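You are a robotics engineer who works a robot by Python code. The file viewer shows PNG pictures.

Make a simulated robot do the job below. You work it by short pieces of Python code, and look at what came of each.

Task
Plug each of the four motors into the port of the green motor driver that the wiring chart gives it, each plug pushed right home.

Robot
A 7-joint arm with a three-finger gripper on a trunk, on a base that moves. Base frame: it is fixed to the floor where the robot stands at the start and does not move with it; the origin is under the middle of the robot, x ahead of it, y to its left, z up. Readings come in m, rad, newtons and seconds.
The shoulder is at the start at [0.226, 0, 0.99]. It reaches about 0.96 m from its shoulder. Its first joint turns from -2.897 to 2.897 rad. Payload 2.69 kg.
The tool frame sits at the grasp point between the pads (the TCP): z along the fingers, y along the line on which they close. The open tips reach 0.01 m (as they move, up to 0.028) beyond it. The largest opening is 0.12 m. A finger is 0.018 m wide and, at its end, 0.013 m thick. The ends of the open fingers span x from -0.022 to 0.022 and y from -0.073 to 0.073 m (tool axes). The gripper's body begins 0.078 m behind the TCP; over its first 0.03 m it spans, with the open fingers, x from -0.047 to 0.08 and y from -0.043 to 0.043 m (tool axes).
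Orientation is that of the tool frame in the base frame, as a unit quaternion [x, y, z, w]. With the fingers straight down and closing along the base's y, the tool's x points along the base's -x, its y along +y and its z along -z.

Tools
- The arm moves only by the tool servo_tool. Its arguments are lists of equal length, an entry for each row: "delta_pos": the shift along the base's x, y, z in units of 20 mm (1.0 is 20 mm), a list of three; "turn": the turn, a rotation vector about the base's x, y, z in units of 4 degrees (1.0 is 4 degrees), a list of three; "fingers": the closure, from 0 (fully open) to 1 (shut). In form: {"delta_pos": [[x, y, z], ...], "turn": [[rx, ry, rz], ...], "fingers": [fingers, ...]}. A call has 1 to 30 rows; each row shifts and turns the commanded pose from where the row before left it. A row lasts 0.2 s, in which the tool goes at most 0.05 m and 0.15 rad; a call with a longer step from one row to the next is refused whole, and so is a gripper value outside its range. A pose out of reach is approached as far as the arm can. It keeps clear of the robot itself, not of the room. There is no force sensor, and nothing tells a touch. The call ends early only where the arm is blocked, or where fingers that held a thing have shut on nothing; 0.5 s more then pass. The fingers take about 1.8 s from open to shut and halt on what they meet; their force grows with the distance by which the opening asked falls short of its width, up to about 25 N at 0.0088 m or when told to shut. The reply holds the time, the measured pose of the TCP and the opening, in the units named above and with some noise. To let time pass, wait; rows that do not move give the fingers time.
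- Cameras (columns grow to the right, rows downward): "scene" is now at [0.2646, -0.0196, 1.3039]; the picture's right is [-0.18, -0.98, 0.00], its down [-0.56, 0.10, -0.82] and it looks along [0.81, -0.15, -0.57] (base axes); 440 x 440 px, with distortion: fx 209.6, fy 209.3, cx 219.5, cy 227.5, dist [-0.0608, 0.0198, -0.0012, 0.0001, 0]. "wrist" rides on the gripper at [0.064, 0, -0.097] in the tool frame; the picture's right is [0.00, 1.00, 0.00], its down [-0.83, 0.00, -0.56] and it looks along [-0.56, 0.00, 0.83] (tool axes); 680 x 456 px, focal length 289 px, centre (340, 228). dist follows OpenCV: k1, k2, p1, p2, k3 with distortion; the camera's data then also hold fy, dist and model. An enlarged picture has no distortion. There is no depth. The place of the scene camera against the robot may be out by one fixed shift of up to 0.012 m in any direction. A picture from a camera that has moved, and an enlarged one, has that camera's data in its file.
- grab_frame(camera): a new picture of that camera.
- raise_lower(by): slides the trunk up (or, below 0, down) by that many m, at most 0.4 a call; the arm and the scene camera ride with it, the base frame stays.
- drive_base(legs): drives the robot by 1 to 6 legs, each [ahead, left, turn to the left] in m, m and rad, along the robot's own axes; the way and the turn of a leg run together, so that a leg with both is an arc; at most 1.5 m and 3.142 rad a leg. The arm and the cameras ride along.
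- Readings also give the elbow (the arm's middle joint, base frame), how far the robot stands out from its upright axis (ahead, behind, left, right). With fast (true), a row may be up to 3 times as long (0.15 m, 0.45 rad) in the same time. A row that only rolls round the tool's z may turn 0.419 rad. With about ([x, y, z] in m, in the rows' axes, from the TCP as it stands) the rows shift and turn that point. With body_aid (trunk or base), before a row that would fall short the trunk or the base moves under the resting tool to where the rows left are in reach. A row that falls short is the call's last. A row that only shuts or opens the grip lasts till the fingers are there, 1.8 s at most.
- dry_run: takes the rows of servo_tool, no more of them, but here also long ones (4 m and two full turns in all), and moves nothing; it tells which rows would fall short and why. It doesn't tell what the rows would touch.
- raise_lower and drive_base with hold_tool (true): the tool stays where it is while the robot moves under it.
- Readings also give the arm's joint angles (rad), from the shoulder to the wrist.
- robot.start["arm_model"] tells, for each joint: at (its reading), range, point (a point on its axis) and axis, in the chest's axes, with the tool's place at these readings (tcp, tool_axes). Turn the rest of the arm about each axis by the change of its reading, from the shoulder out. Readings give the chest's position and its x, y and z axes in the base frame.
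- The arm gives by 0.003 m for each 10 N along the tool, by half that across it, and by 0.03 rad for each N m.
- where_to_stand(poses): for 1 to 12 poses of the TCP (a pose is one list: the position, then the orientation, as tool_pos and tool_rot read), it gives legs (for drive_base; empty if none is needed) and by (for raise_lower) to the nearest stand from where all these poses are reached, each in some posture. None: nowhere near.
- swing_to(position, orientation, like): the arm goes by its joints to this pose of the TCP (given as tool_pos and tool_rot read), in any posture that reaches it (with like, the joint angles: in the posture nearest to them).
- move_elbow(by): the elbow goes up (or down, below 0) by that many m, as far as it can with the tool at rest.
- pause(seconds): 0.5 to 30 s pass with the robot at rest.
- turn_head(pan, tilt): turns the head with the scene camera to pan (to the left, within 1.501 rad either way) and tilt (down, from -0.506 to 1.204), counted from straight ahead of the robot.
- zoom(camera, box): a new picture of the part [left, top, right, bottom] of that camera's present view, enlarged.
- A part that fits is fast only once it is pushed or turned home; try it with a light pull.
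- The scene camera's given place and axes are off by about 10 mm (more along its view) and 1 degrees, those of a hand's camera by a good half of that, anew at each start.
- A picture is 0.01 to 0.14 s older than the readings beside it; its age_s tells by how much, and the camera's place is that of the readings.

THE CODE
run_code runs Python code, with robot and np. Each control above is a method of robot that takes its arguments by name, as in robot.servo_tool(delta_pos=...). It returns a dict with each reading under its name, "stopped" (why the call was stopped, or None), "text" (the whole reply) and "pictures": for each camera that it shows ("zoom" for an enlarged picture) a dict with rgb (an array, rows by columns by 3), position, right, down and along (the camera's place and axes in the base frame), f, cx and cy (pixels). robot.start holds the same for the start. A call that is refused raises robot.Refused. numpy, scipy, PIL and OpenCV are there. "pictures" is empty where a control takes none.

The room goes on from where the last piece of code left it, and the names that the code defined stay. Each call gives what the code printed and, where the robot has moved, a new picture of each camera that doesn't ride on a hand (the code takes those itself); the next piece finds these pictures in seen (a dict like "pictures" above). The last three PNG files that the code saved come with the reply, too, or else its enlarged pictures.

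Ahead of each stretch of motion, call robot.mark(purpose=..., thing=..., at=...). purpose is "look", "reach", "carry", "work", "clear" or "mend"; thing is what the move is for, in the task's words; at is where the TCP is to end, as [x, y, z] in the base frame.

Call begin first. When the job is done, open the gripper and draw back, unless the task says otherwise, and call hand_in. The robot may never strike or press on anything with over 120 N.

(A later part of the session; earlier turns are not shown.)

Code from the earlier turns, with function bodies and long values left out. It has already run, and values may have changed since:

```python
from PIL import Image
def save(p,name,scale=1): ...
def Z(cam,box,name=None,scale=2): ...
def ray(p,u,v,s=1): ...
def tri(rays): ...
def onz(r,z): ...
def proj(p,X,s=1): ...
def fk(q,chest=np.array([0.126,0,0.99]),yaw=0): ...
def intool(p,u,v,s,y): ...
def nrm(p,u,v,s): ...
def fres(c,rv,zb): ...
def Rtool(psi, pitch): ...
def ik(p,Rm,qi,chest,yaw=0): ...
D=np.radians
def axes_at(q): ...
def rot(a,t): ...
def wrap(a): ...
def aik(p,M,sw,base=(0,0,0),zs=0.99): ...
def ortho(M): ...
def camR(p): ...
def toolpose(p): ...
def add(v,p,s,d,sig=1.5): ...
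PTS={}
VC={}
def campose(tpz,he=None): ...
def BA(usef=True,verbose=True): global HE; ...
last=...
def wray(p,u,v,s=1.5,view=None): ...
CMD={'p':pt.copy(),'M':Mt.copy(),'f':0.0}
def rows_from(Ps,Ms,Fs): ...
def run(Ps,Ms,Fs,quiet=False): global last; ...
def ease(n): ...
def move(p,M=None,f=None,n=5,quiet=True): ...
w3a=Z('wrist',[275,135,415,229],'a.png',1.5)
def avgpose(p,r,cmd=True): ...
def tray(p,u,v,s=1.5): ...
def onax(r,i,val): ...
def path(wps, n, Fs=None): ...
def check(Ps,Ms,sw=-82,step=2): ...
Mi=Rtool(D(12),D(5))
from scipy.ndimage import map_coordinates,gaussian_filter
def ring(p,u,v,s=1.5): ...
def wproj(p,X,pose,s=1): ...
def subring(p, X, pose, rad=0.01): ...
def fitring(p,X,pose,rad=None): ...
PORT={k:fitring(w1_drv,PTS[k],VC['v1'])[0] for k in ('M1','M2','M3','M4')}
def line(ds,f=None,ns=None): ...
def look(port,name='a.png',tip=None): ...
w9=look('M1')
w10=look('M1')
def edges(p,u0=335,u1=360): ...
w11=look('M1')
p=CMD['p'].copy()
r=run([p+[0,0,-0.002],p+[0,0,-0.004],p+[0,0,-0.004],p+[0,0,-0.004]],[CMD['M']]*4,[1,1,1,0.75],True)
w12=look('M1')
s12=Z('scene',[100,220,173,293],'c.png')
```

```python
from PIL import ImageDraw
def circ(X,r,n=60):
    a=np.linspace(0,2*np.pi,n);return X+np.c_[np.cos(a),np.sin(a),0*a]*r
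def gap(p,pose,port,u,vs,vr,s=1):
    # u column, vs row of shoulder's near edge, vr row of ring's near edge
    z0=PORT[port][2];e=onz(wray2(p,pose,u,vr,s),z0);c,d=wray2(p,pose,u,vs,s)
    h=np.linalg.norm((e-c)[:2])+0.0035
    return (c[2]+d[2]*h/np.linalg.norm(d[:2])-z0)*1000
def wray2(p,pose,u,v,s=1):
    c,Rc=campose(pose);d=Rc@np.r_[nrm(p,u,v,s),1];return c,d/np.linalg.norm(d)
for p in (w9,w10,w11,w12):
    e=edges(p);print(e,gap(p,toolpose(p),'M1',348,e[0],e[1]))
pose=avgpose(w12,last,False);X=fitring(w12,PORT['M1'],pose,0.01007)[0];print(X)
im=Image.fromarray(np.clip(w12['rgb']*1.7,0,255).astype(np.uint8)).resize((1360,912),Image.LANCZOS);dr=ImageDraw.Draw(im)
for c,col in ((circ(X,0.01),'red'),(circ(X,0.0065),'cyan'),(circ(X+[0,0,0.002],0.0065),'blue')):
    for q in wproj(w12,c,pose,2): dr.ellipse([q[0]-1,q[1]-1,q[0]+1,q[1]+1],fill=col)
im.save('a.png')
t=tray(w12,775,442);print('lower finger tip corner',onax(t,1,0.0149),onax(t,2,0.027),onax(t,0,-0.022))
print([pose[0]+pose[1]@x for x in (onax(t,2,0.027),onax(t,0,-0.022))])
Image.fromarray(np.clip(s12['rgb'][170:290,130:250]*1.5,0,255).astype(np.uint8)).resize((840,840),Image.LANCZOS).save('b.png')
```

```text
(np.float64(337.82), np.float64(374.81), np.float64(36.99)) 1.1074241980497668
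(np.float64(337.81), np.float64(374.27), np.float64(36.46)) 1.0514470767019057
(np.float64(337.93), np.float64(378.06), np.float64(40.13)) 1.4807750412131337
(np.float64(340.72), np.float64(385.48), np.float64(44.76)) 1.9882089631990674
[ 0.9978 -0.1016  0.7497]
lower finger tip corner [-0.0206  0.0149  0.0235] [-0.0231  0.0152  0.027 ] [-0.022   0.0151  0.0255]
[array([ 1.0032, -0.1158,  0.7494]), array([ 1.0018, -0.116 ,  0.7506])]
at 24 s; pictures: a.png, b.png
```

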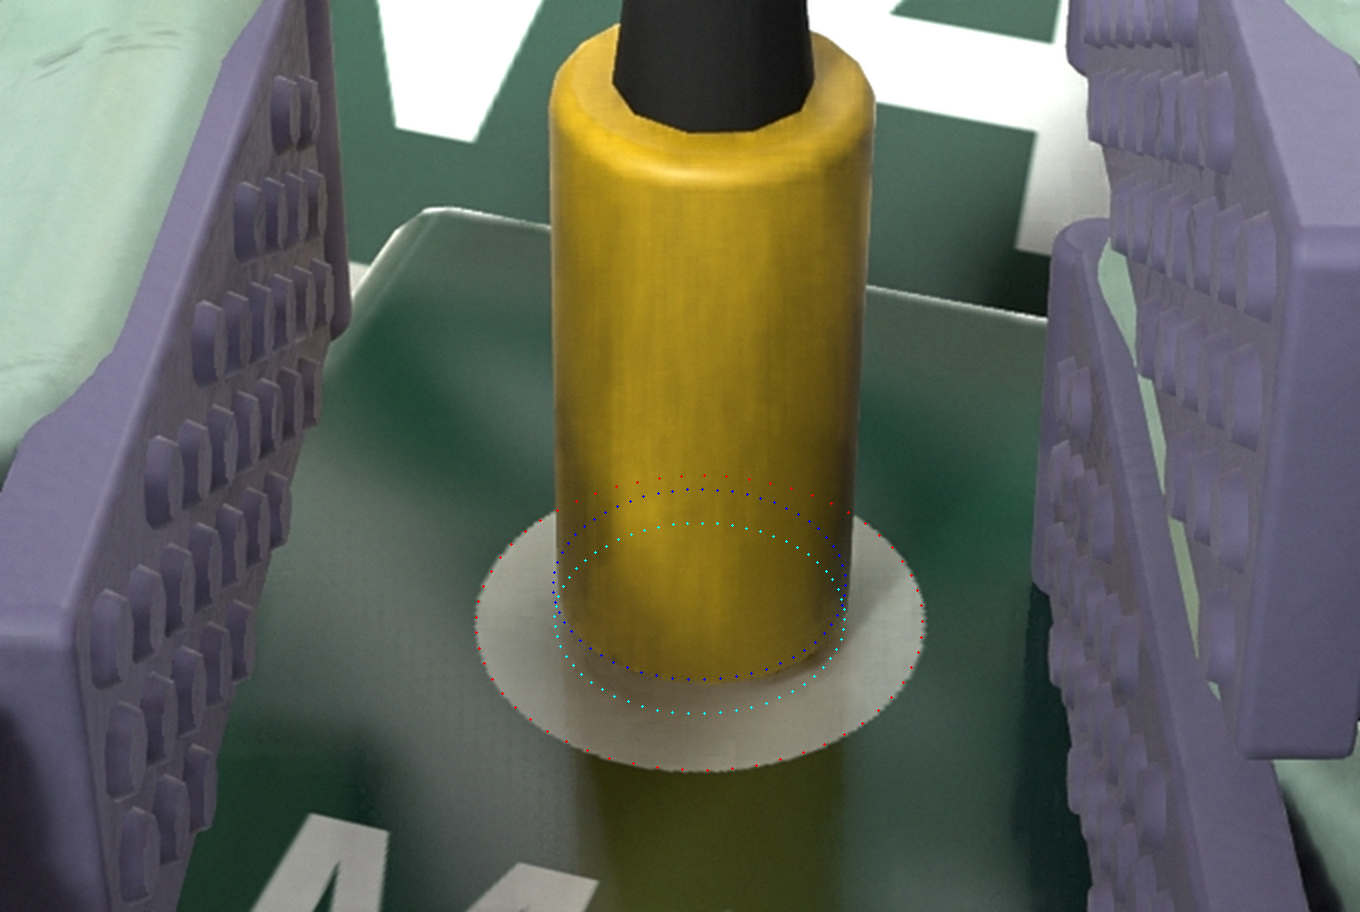

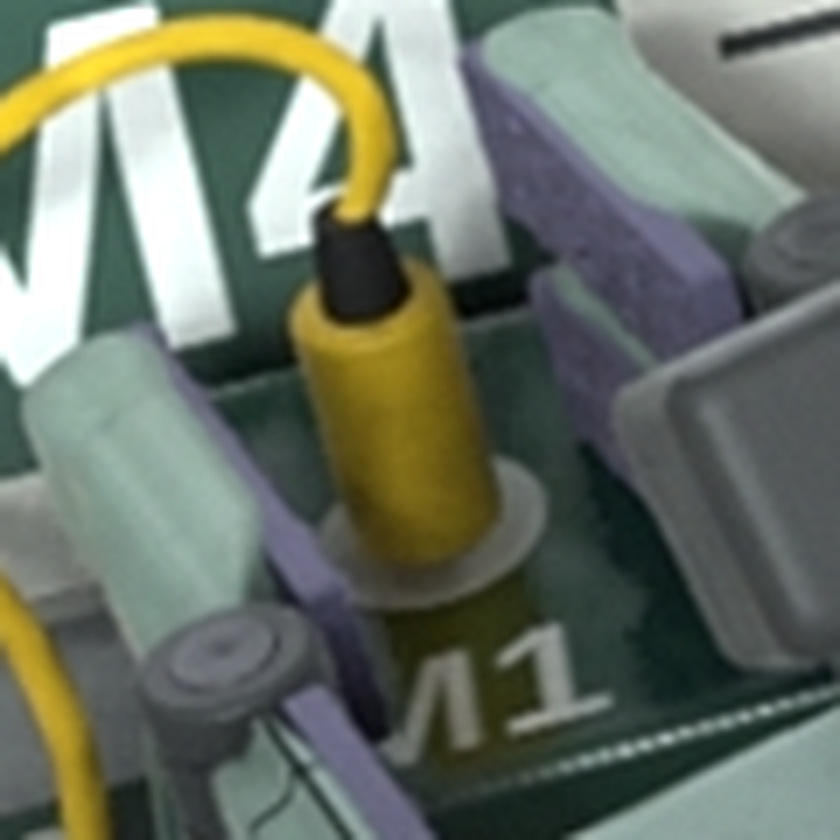

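```python
p=CMD['p'].copy();zt_=CMD['M'][:,2]*[1,1,0]
pg=p+[0,0,0.0045]+zt_*0.001+CMD['M'][:,1]*0.0004
robot.mark(purpose='mend',thing='grip the GRIP plug higher and push it right home in M1',at=pg.tolist())
r=run([(p+pg)/2,pg,pg,pg],[CMD['M']]*4,[0.78,0.82,0.82,1.0],True)
w13=look('M1','b.png')
r=line([[0,0,-0.003],[0,0,-0.003],[0,0,-0.002],[0,0,-0.002]])
w14=look('M1','a.png')
```

```text
stopped None pos [0.9772, -0.107, 0.7794] err mm [0.1 0.1 1. ] rot err [-0.    -0.006 -0.001] open 0.0127 q [-0.935, 1.731, 2.238, 1.916, 0.049, -1.466, 0.894] t 24.9
pose [ 0.9772 -0.107   0.7791] dev mm [0.1 0.1 0.7] ring [ 1.0006 -0.1018  0.7489] 0.01018 21 0.023 port - tip mm [0.17 0.37 3.24]
stopped None pos [0.9757, -0.1081, 0.7769] err mm [-1.4 -1.   8.5] rot err [-0.    -0.019  0.003] open 0.0127 q [-0.929, 1.716, 2.246, 1.904, 0.072, -1.478, 0.887] t 26.0
pose [ 0.9761 -0.1077  0.7759] dev mm [-1.  -0.6  7.5] ring [ 0.9986 -0.1026  0.7489] 0.01002 37 0.045 port - tip mm [-1.2   0.14  6.01]
at 26 s; pictures: scene, b.png, a.png
```

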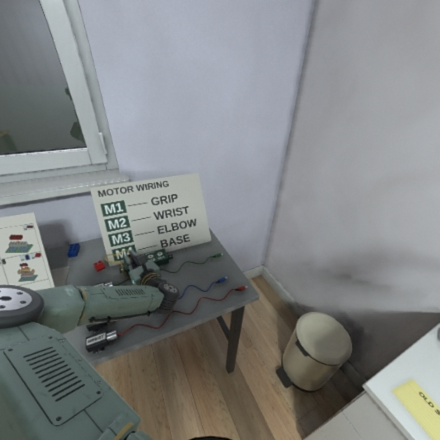

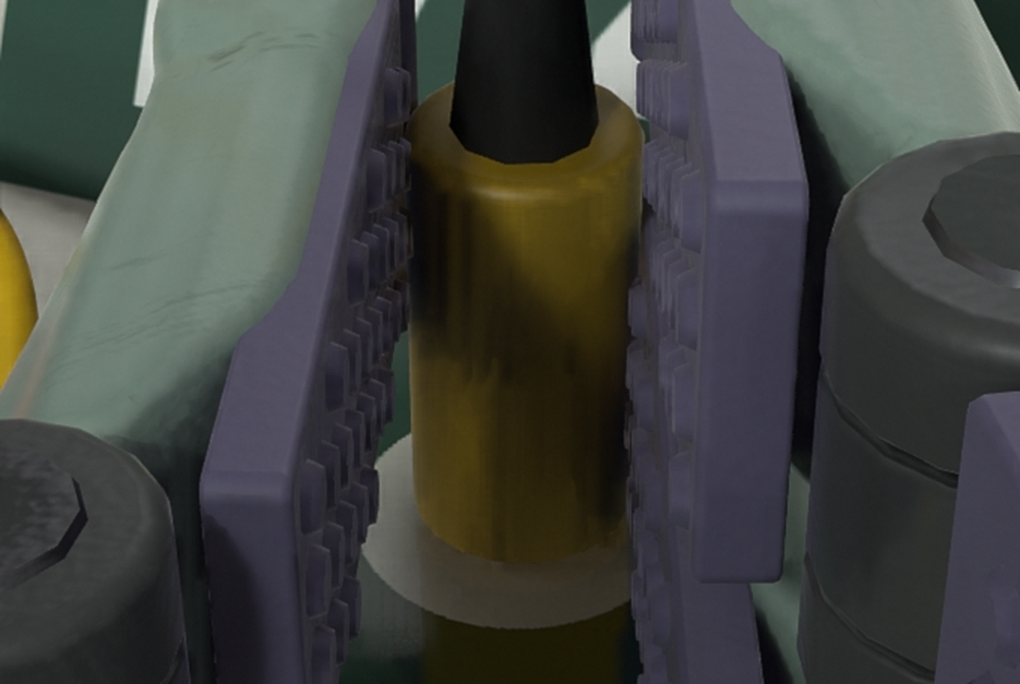

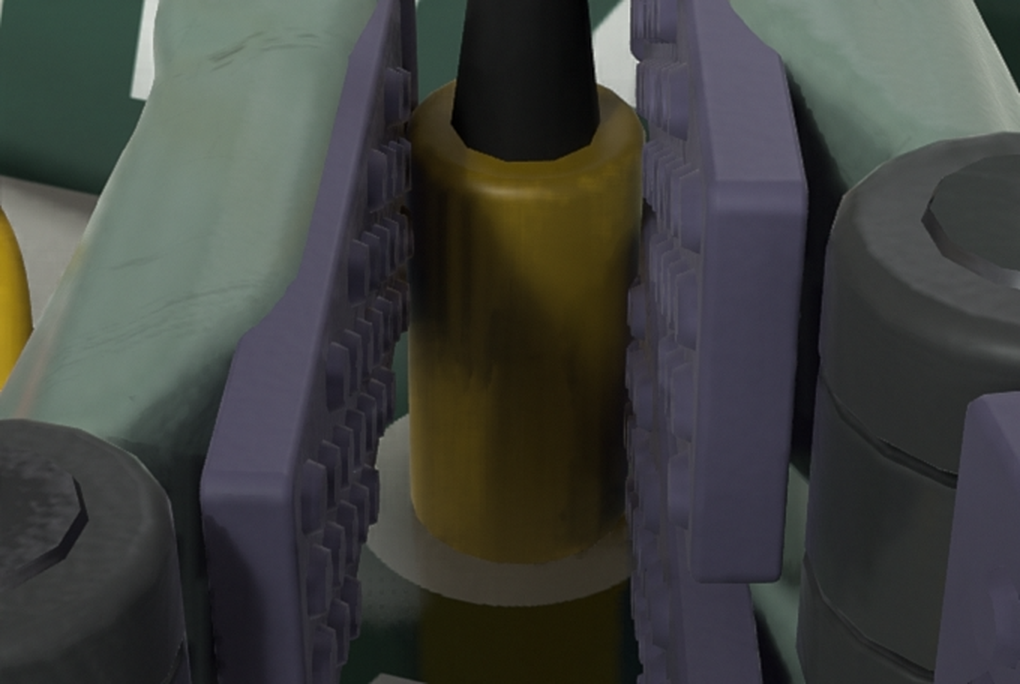

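```python
def edges(p,v0,u0=335,u1=360):
    g=p['rgb'][:,u0:u1].astype(float).mean(1);g=gaussian_filter(g,(0.8,0))
    b=np.gradient(g[:,2]);i=np.argmax(b[v0-12:v0+12])+v0-12;j=np.argmin(b[i+12:i+70])+i+12
    f=lambda i,s:float((np.arange(i-3,i+4)*np.clip(s*b[i-3:i+4],0,None)).sum()/np.clip(s*b[i-3:i+4],0,None).sum())
    return round(f(i,1),2),round(f(j,-1),2),round(f(j,-1)-f(i,1),2)
def G(p,v0,port='M1'):
    e=edges(p,v0);print('edges',e,'gap mm',round(gap(p,toolpose(p),port,348,e[0],e[1]),2))
G(w13,375);G(w14,375)
robot.mark(purpose='work',thing='push the GRIP plug home in port M1',at=(CMD['p']+[0,0,-0.003]).tolist())
r=line([[0,0,-0.0015],[0,0,-0.0015]])
w15=look('M1','a.png');G(w15,375)
```

```text
edges (375.19, 418.69, 43.5) gap mm 1.89
edges (375.26, 403.73, 28.46) gap mm 0.07
stopped None pos [0.9757, -0.108, 0.7766] err mm [-1.4 -0.9 11.2] rot err [ 0.001 -0.026  0.006] open 0.0127 q [-0.927, 1.71, 2.248, 1.901, 0.079, -1.485, 0.885] t 26.5
pose [ 0.9763 -0.1073  0.7759] dev mm [-0.8 -0.2 10.5] ring [ 0.9991 -0.1022  0.7489] 0.01008 36 0.035 port - tip mm [-1.12  0.14  5.88]
edges (375.34, 403.73, 28.4) gap mm 0.09
at 27 s; pictures: scene, a.png
```

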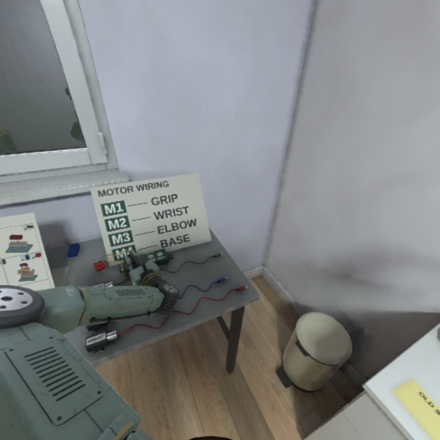

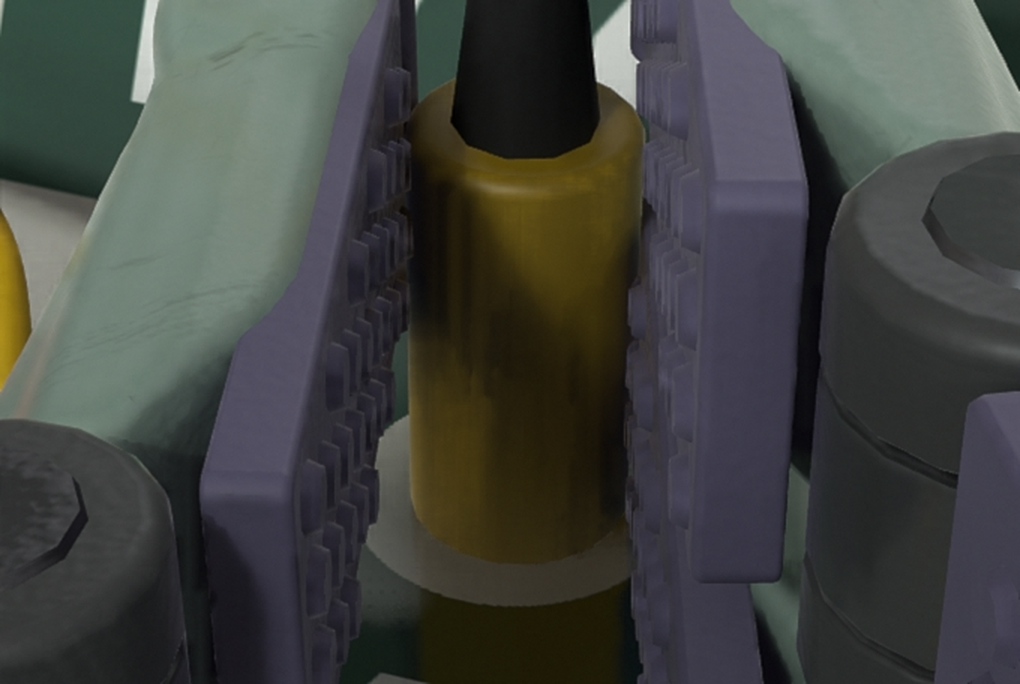

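```python
robot.mark(purpose='work',thing='light pull on the GRIP plug in port M1',at=(CMD['p']+[0,0,0.0145]).tolist())
r=line([[0,0,0.005],[0,0,0.005],[0,0,0.003],[0,0,0.0015]])
w16=look('M1','a.png');G(w16,375)
```

```text
stopped None pos [0.9771, -0.1063, 0.7762] err mm [ 0.   0.8 -3.7] rot err [-0.001  0.002  0.002] open 0.0127 q [-0.935, 1.728, 2.234, 1.915, 0.047, -1.464, 0.899] t 27.4
pose [ 0.9774 -0.1068  0.7764] dev mm [ 0.3  0.3 -3.4] ring [ 0.9991 -0.1019  0.7489] 0.01008 36 0.041 port - tip mm [-1.31  0.07  6.01]
edges (376.3, 408.36, 32.05) gap mm 0.45
at 27 s; pictures: scene, a.png
```

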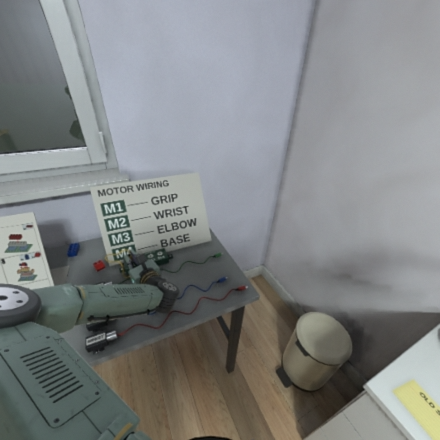

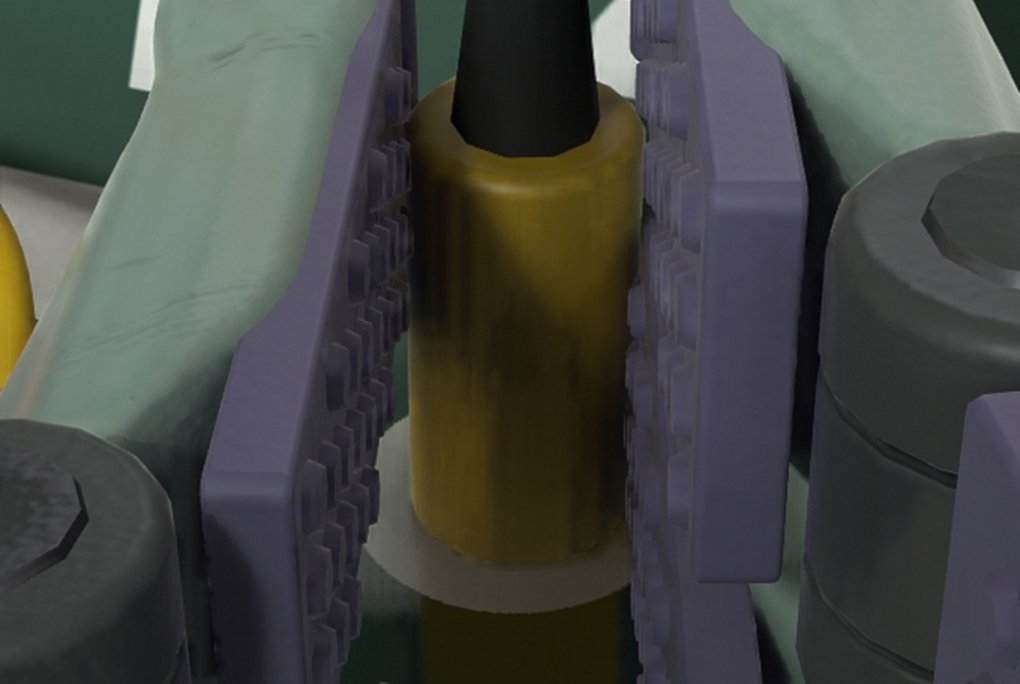

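```python
robot.mark(purpose='clear',thing='plug of the GRIP motor in port M1',at=(CMD['p']+[-0.04,-0.008,0.01]).tolist())
p=CMD['p'].copy()
r=run([p+[-0.0005,0,-0.004],p+[-0.001,0,-0.009],p+[-0.001,0,-0.009],p+[-0.001,0,-0.005],p+[-0.001,0,-0.005]],[CMD['M']]*5,[1,1,1,1,0.75],True)
w17=look('M1');G(w17,365)
```

```text
stopped None pos [0.9756, -0.1087, 0.775] err mm [-0.5 -1.6  0.1] rot err [ 0.005  0.    -0.001] open 0.0297 q [-0.937, 1.726, 2.239, 1.918, 0.056, -1.464, 0.901] t 28.9
pose [ 0.9761 -0.1083  0.7752] dev mm [ 0.  -1.2  0.3] ring [ 0.9994 -0.1025  0.7489] 0.01008 55 0.016 port - tip mm [0.26 0.8  7.23]
edges (354.01, 384.06, 30.04) gap mm 0.27
at 29 s; pictures: scene, a.png
```

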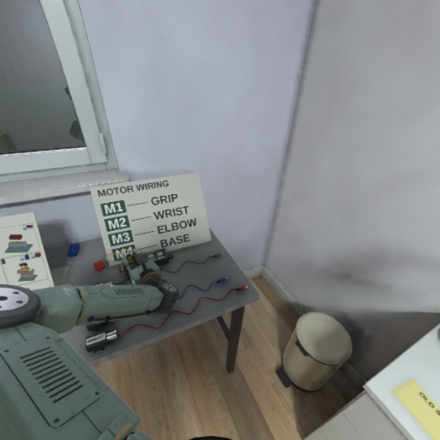

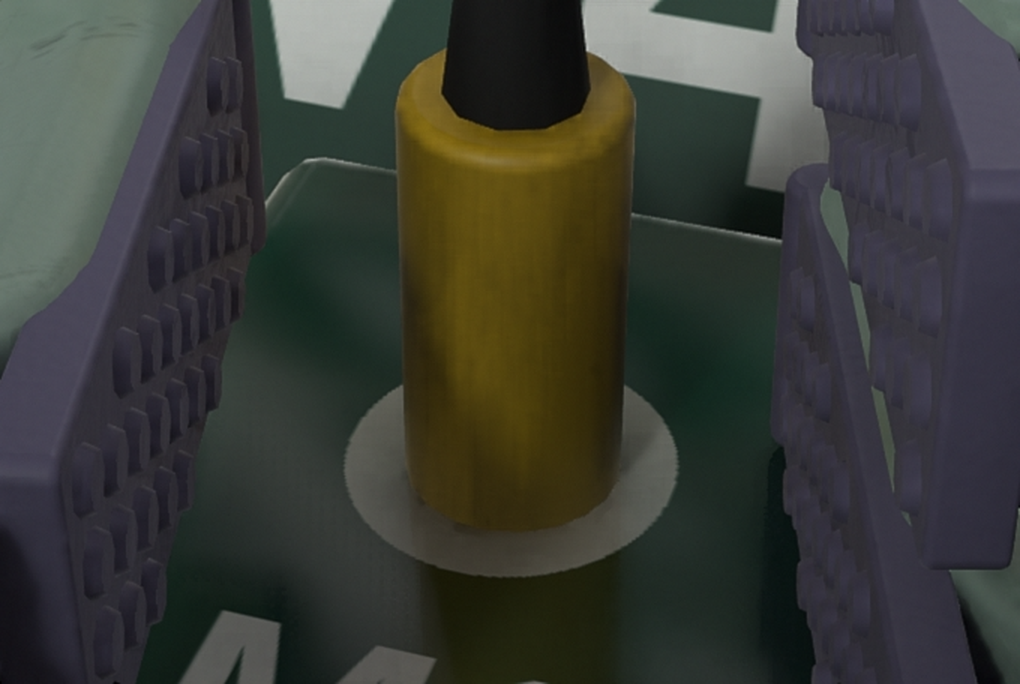

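```python
def pickpose(tail,tip,z=0.780,off=0.0282):
    a=tail-tip;a[2]=0;a/=np.linalg.norm(a);sh=(tail+tip)/2-a*(0.0455/2-0.009)
    p=sh+a*off;p[2]=z;return p,float(np.degrees(np.arctan2(a[1],a[0])))
pp,az=pickpose(PTS['rtail'].copy(),PTS['rtip'].copy());print(pp,az)
p0=CMD['p'].copy()
Ps,Ms=path([(0,p0,12,5),(0.17,p0+[-0.032,-0.007,0.018],12.5,7),(0.52,[0.85,-0.24,0.85],36,48),(0.85,pp+[0.012,0.012,0.025],73,90),(1,pp,az,95)],24)
check(Ps,Ms,-72,3)
```

```text
[ 0.7142 -0.393   0.78  ] 77.66242747042044
[ 0.973 -0.108  0.777] [-1.03  1.57  2.09  1.91  0.15 -1.45  1.09] 0.48
[ 0.945 -0.114  0.792] [-1.05  1.61  2.07  2.03  0.09 -1.52  1.11] 0.49
[ 0.915 -0.142  0.815] [-0.98  1.7   1.96  2.11 -0.24 -1.63  1.13] 0.38
[ 0.881 -0.195  0.841] [-0.82  1.81  1.78  2.03 -0.81 -1.73  1.1 ] 0.28
[ 0.843 -0.249  0.85 ] [-0.68  1.87  1.69  1.86 -1.26 -1.76  1.  ] 0.25
[ 0.789 -0.312  0.837] [-0.57  1.89  1.68  1.72 -1.63 -1.69  0.75] 0.27
[ 0.739 -0.368  0.815] [-0.56  1.88  1.69  1.73 -1.83 -1.48  0.46] 0.28
[ 0.719 -0.389  0.791] [-0.58  1.86  1.71  1.79 -1.84 -1.32  0.31] 0.3
max step 0.029839385514928762 0.14876492958674553
every row is in reach
at 29 s; pictures: scene
```

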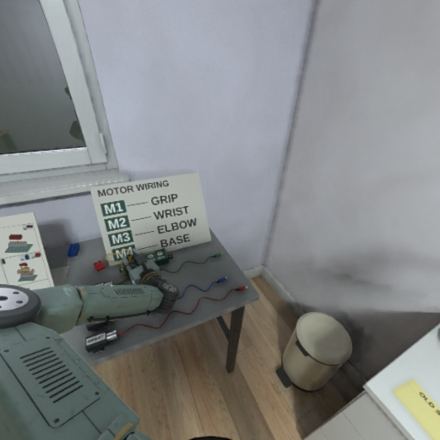

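```python
robot.mark(purpose='reach',thing='plug of the WRIST motor (red)',at=[pp[0],pp[1],0.7497])
r=run(Ps,Ms,[0.75]*len(Ps),True)
w18=Z('wrist',[275,135,415,229],'a.png',1.5)
s18=Z('scene',[80,205,260,365],'b.png')
pose=avgpose(w18,r);print(pose[0],wproj(w18,[PTS['rtail'],PTS['rtip']],pose,1.5))
```

```text
stopped None pos [0.7142, -0.3933, 0.779] err mm [-0.  -0.3 -1. ] rot err [ 0.001  0.    -0.002] open 0.0297 q [-0.613, 1.602, 1.539, 1.834, -1.628, -1.508, 0.222] t 34.2
[ 0.7141 -0.3929  0.7796] [[434.6927 120.4621]
 [436.8438 619.1476]]
at 34 s; pictures: scene, a.png, b.png
```

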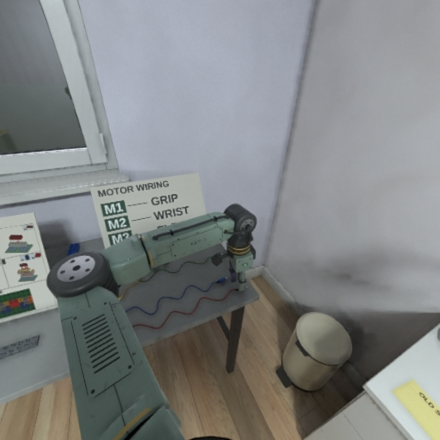

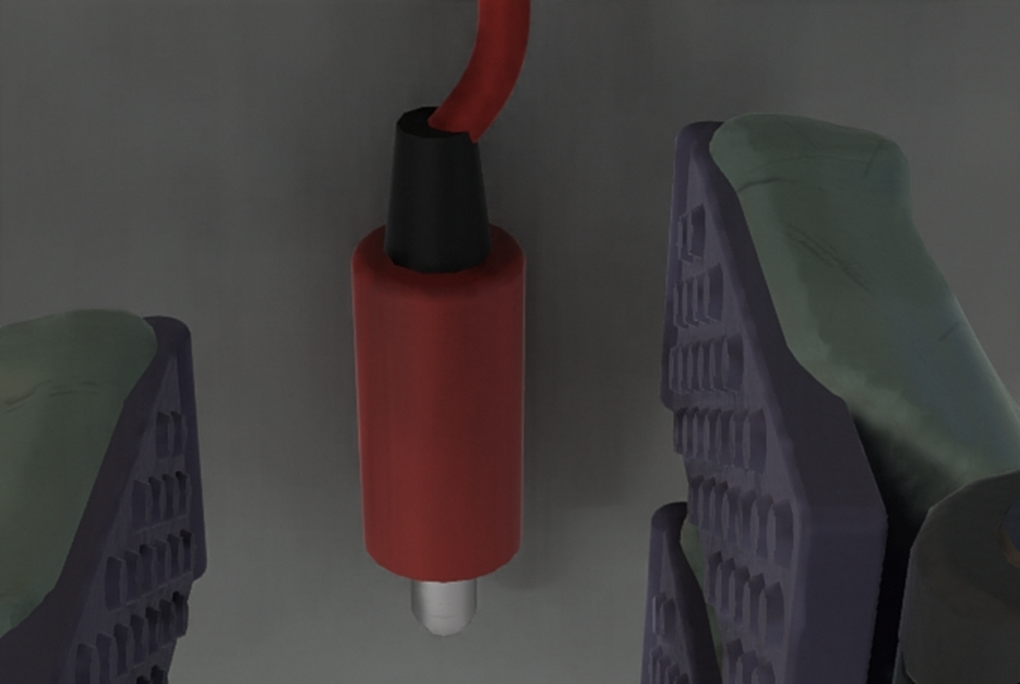

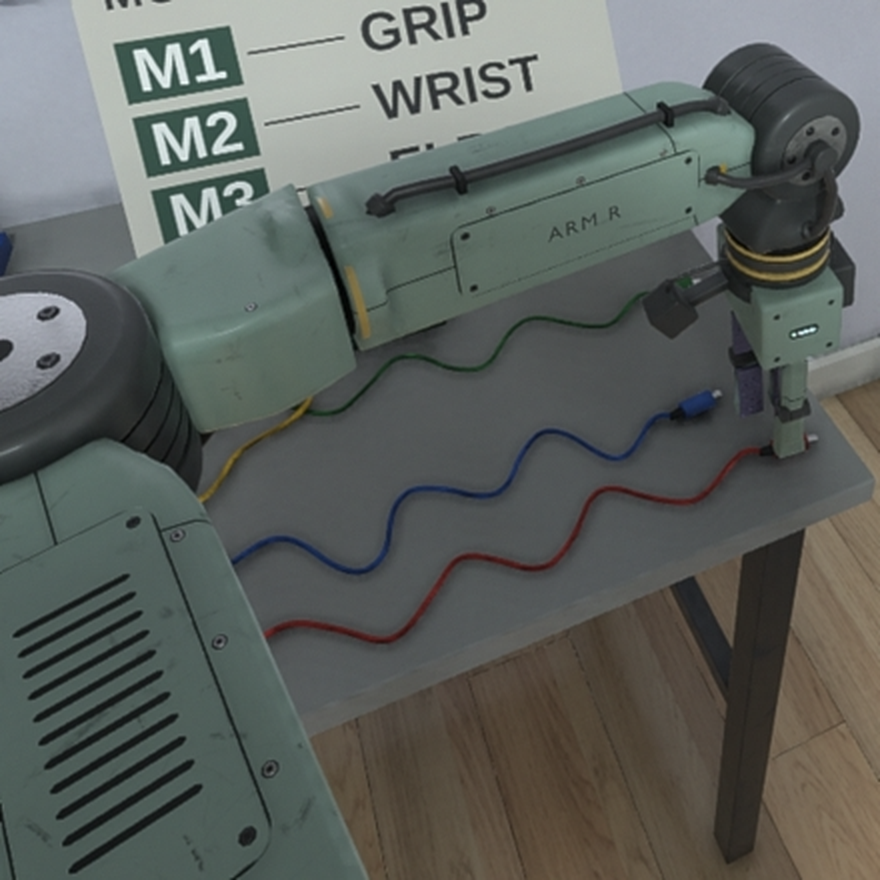

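```python
ZP=0.7256
def seat(p,pose,tail,tip,s=1.5):
    a=onz(wray2(p,pose,*tail,s),ZP);b=onz(wray2(p,pose,*tip,s),ZP);return a,b
a,b=seat(w18,pose,(436,123),(444,626));pp,az=pickpose(a,b,0.7497,0.0280);print(a,b,pp,az)
a0_,b0_=seat(w3a,VC['v3'],(443,68),(445,587));print('yellow ref',pickpose(a0_,b0_,0.7497,0.0280))
robot.mark(purpose='reach',thing='plug of the WRIST motor (red)',at=pp.tolist())
r=move(pp,Rtool(D(az),D(95)),0.82,4)
r=move(CMD['p'],None,1.0,1)
w19=Z('wrist',[265,175,405,269],'a.png',1.5);r19=r
print(toolpose(w19)[0])
```

```text
[ 0.716  -0.3854  0.7256] [ 0.7068 -0.43    0.7256] [ 0.7143 -0.3937  0.7497] 78.30676337639972
yellow ref (array([ 0.837 , -0.3584,  0.7497]), 90.90239513967354)
stopped None pos [0.7141, -0.3924, 0.7509] err mm [-0.2  1.3  1.2] rot err [-0.003 -0.002 -0.004] open 0.0216 q [-0.613, 1.573, 1.588, 1.838, -1.587, -1.466, 0.211] t 35.3
stopped None pos [0.714, -0.393, 0.7494] err mm [-0.3  0.7 -0.3] rot err [ 0.    -0.002 -0.004] open 0.013 q [-0.613, 1.573, 1.59, 1.84, -1.583, -1.466, 0.211] t 36.1
[ 0.7131 -0.3936  0.749 ]
at 36 s; pictures: scene, a.png
```

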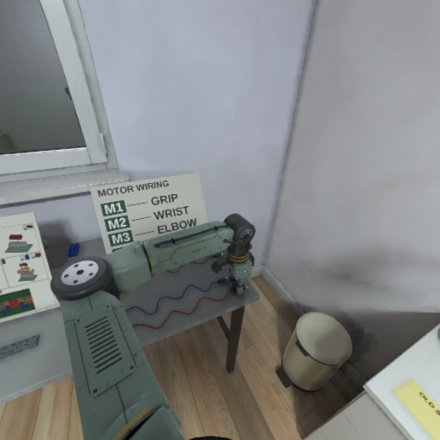

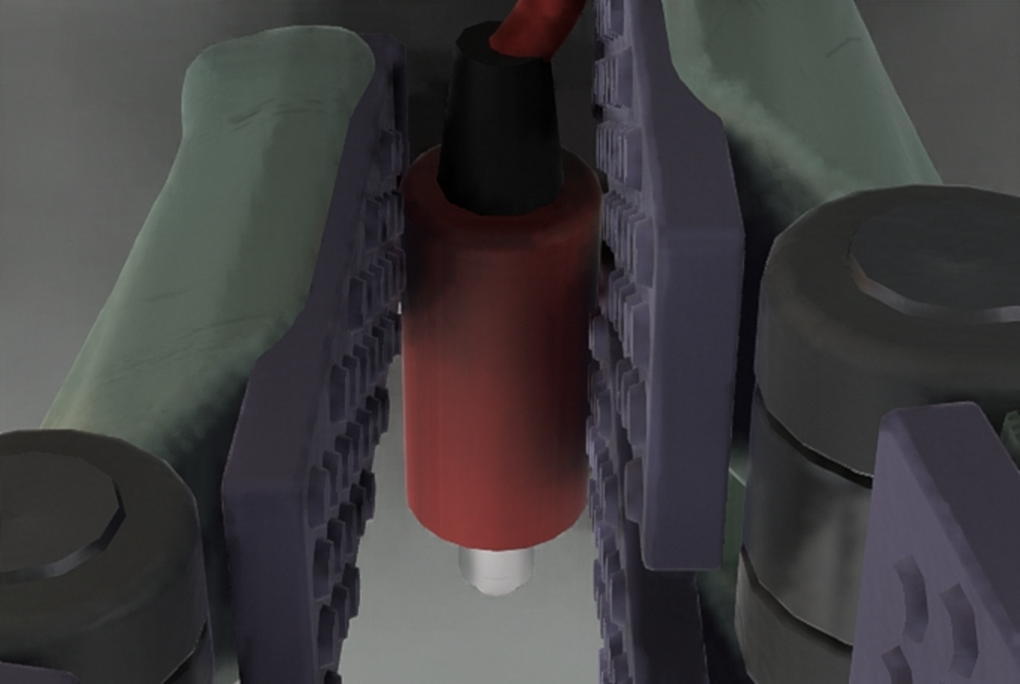

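```python
pose=avgpose(w19,r19,False);a,b=seat(w19,pose,(501,43),(497,585));A=(a-pose[0])@pose[1];B=(b-pose[0])@pose[1];print(a,b,A,B)
TIP=B-[0,0,0.0002]
def hover(port,h=0.010): return PORT[port]+[0.0007,0.0007,h]-Mi@TIP
ph=hover('M2');p0=CMD['p'].copy();print(ph)
Ps,Ms=path([(0,p0,az,95),(0.17,p0+[0.002,0.010,0.05],az-2,94),(0.53,[0.82,-0.26,0.875],40,55),(0.86,ph+[-0.010,-0.008,0.025],13,9),(1,ph,12,5)],25)
check(Ps,Ms,-72,3)
```

```text
[ 0.7156 -0.3856  0.7256] [ 0.7057 -0.4301  0.7256] [0.01   0.0004 0.0228] [-0.0355 -0.0003  0.0268]
[ 0.973  -0.1433  0.7966]
[ 0.714 -0.393  0.755] [-0.58  1.82  1.77  1.81 -1.79 -1.24  0.25] 0.35
[ 0.716 -0.385  0.797] [-0.6   1.87  1.7   1.81 -1.86 -1.31  0.3 ] 0.29
[ 0.732 -0.359  0.83 ] [-0.61  1.91  1.66  1.77 -1.87 -1.46  0.46] 0.26
[ 0.771 -0.312  0.86 ] [-0.61  1.93  1.63  1.75 -1.72 -1.68  0.73] 0.23
[ 0.816 -0.263  0.875] [-0.67  1.92  1.63  1.84 -1.42 -1.78  0.96] 0.23
[ 0.871 -0.218  0.865] [-0.77  1.86  1.71  1.98 -0.98 -1.75  1.11] 0.26
[ 0.933 -0.172  0.842] [-0.9   1.74  1.88  2.03 -0.39 -1.61  1.18] 0.39
[ 0.965 -0.15   0.818] [-0.96  1.65  2.    1.96 -0.03 -1.52  1.15] 0.49
[ 0.973 -0.143  0.797] [-0.96  1.6   2.05  1.91  0.08 -1.5   1.11] 0.5
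max step 0.028063591803306455 0.13988786896076663
every row is in reach
at 36 s; pictures: scene
```

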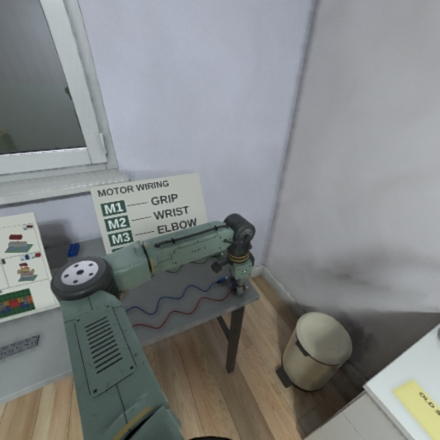

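```python
robot.mark(purpose='carry',thing='plug of the WRIST motor (red) to port M2',at=ph.tolist())
r=run(Ps,Ms,[1]*len(Ps),True)
def look(port,name='a.png',box=[272,200,392,280]):
    p=Z('wrist',box,name,1.5);pose=avgpose(p,last,False)
    X,rad,n,e=fitring(p,PORT[port],pose);X2=fitring(p,PORT[port],pose,0.01007)[0];tip=pose[0]+pose[1]@TIP
    print('pose',pose[0],'dev mm',((pose[0]-CMD['p'])*1000).round(1),'ring',X,round(rad,5),n,round(e,3),'port - tip mm',((X-tip)*1000).round(2),((X2-tip)*1000).round(2))
    return p
w20=look('M2')
w20b=Z('wrist',[265,175,405,269],'b.png',1.5)
save(robot.grab_frame(camera='wrist')['pictures']['wrist'],'c.png',1.5)
```

```text
stopped None pos [0.9739, -0.1433, 0.7966] err mm [ 0.9  0.  -0. ] rot err [ 0.004 -0.     0.003] open 0.013 q [-0.862, 1.758, 2.206, 1.923, -0.03, -1.515, 0.918] t 41.7
pose [ 0.9742 -0.1428  0.796 ] dev mm [ 1.2  0.5 -0.6] ring [ 0.9964 -0.1384  0.7489] 0.01007 40 0.025 port - tip mm [-0.62 -0.85 -9.38] [-0.65 -0.86 -9.35]
at 42 s; pictures: scene, a.png, b.png, c.png
```

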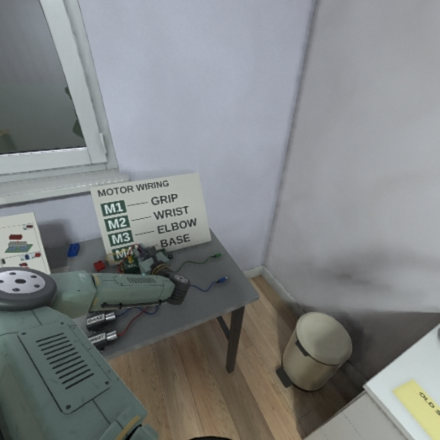

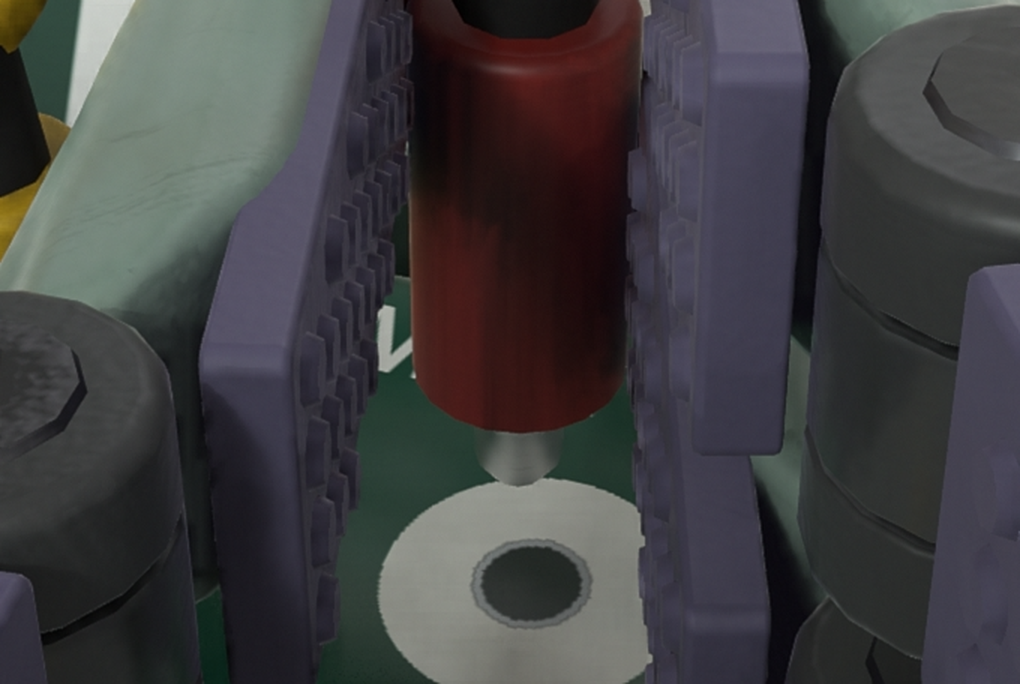

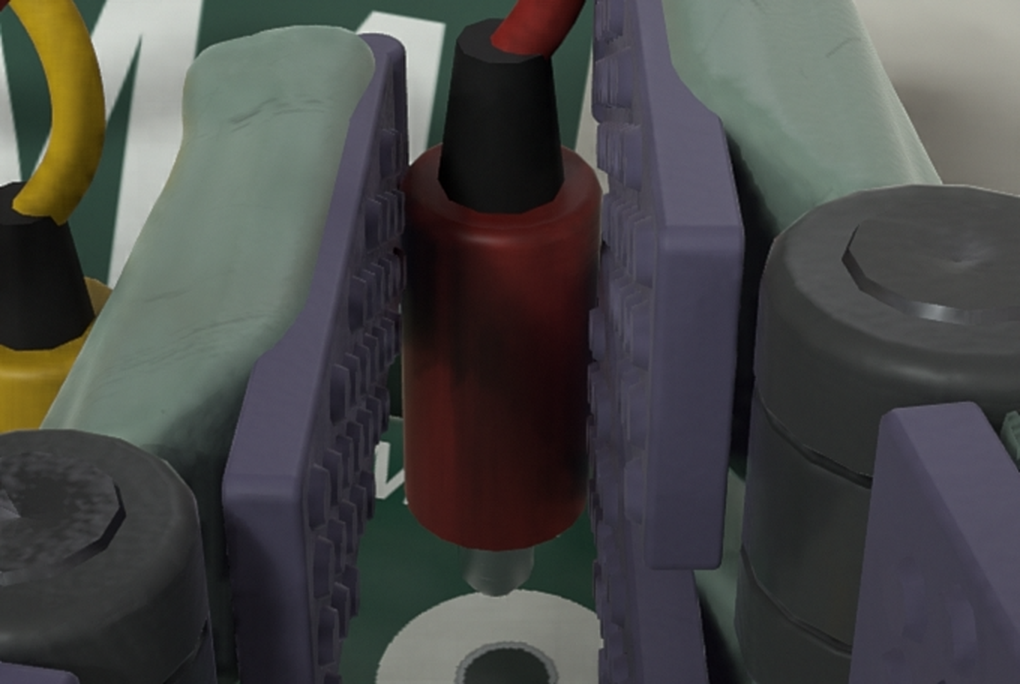

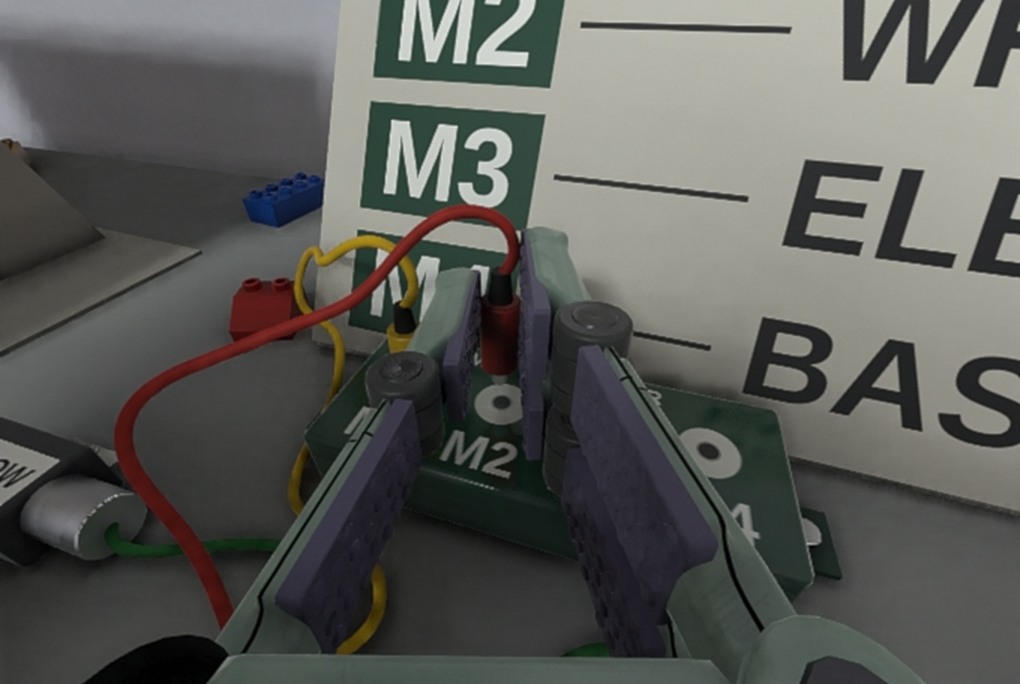

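```python
robot.mark(purpose='work',thing='push the WRIST plug home in port M2',at=(CMD['p']+[-0.0006,-0.0008,-0.019]).tolist())
r=line([[-0.0004,-0.0005,-0.003],[-0.0002,-0.0003,-0.004],[0,0,-0.003],[0,0,-0.002],[0,0,-0.002]])
w21=look('M2',box=[272,185,392,265])
```

```text
stopped None pos [0.9733, -0.1425, 0.7844] err mm [0.9 1.6 1.8] rot err [ 0.005 -0.003 -0.001] open 0.013 q [-0.852, 1.733, 2.224, 1.909, -0.007, -1.524, 0.909] t 43.0
pose [ 0.9728 -0.1435  0.7844] dev mm [0.4 0.6 1.8] ring [ 0.9964 -0.138   0.7489] 0.01009 25 0.017 port - tip mm [0.63 0.25 2.07] [0.43 0.2  2.27]
at 43 s; pictures: scene, a.png
```

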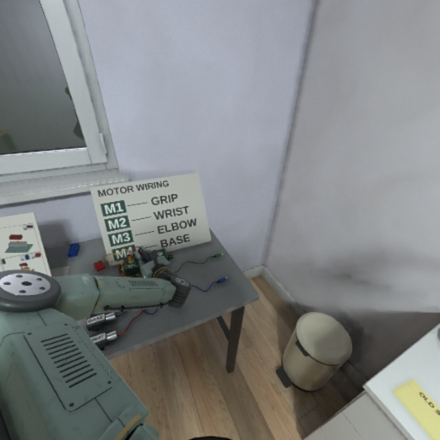

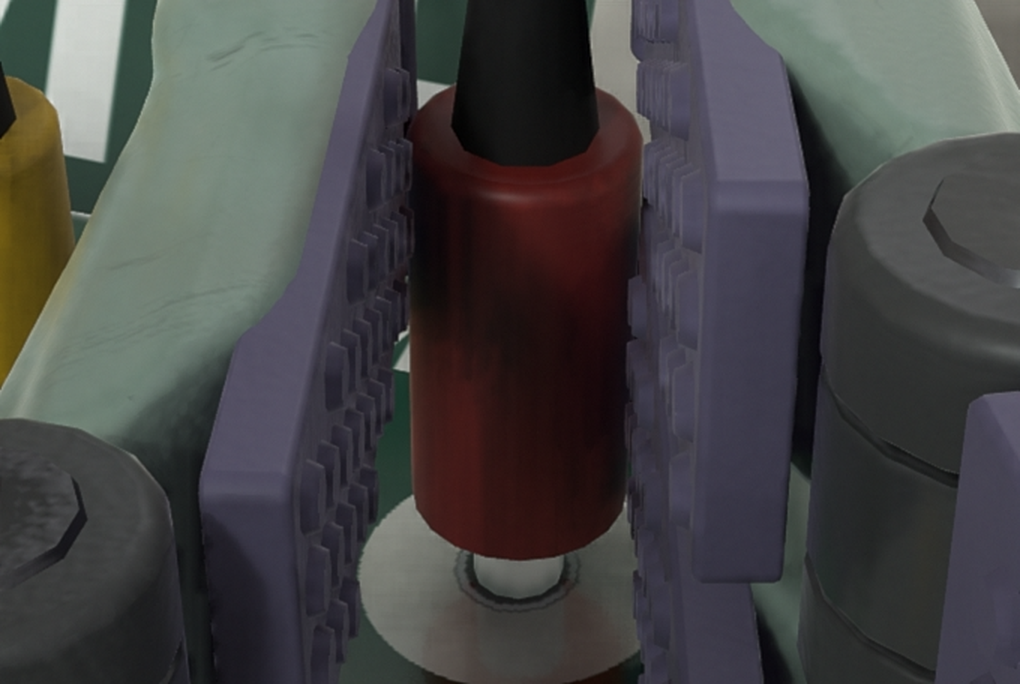

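```python
r=line([[0.0002,0.0003,-0.003],[0,0,-0.003],[0,0,-0.003],[0,0,-0.003],[0,0,-0.002],[0,0,-0.001]])
w22=look('M2',box=[272,185,392,265]);G(w22,372,'M2')
```

```text
stopped None pos [0.9718, -0.1431, 0.7768] err mm [-0.8  0.7  9.2] rot err [ 0.002 -0.024  0.002] open 0.013 q [-0.843, 1.705, 2.239, 1.888, 0.024, -1.539, 0.895] t 44.2
pose [ 0.9719 -0.1435  0.7766] dev mm [-0.7  0.3  9. ] ring [ 0.9955 -0.1382  0.7489] 0.01008 36 0.032 port - tip mm [-0.12  0.13  9.45] [-0.2   0.11  9.52]
edges (373.73, 401.98, 28.26) gap mm 0.11
at 44 s; pictures: scene, a.png
```

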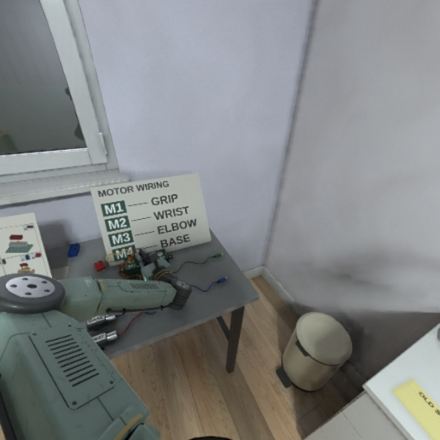

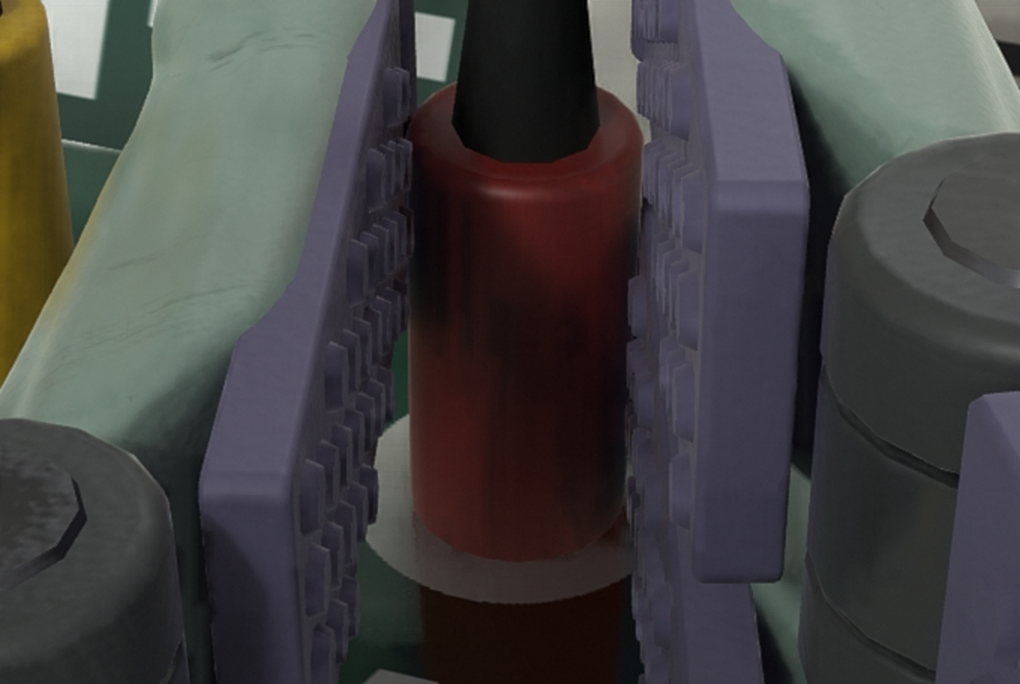

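```python
robot.mark(purpose='work',thing='light pull on the WRIST plug in port M2',at=(CMD['p']+[0,0,0.013]).tolist())
r=line([[0,0,0.005],[0,0,0.004],[0,0,0.003],[0,0,0.001]])
w23=look('M2',box=[272,185,392,265]);G(w23,372,'M2')
save(robot.grab_frame(camera='wrist')['pictures']['wrist'],'b.png',1.5)
s23=Z('scene',[75,215,215,355],'c.png')
```

```text
stopped None pos [0.9741, -0.1439, 0.776] err mm [ 1.5 -0.1 -4.6] rot err [ 0.001 -0.     0.   ] open 0.013 q [-0.853, 1.721, 2.225, 1.902, -0.003, -1.518, 0.908] t 45.1
pose [ 0.9738 -0.1438  0.7766] dev mm [ 1.2  0.  -4. ] ring [ 0.9959 -0.1388  0.7489] 0.01003 36 0.029 port - tip mm [-0.65 -0.12 10.04] [-0.22 -0.02  9.65]
edges (378.64, 405.55, 26.91) gap mm -0.15
at 45 s; pictures: scene, a.png, b.png, c.png
```

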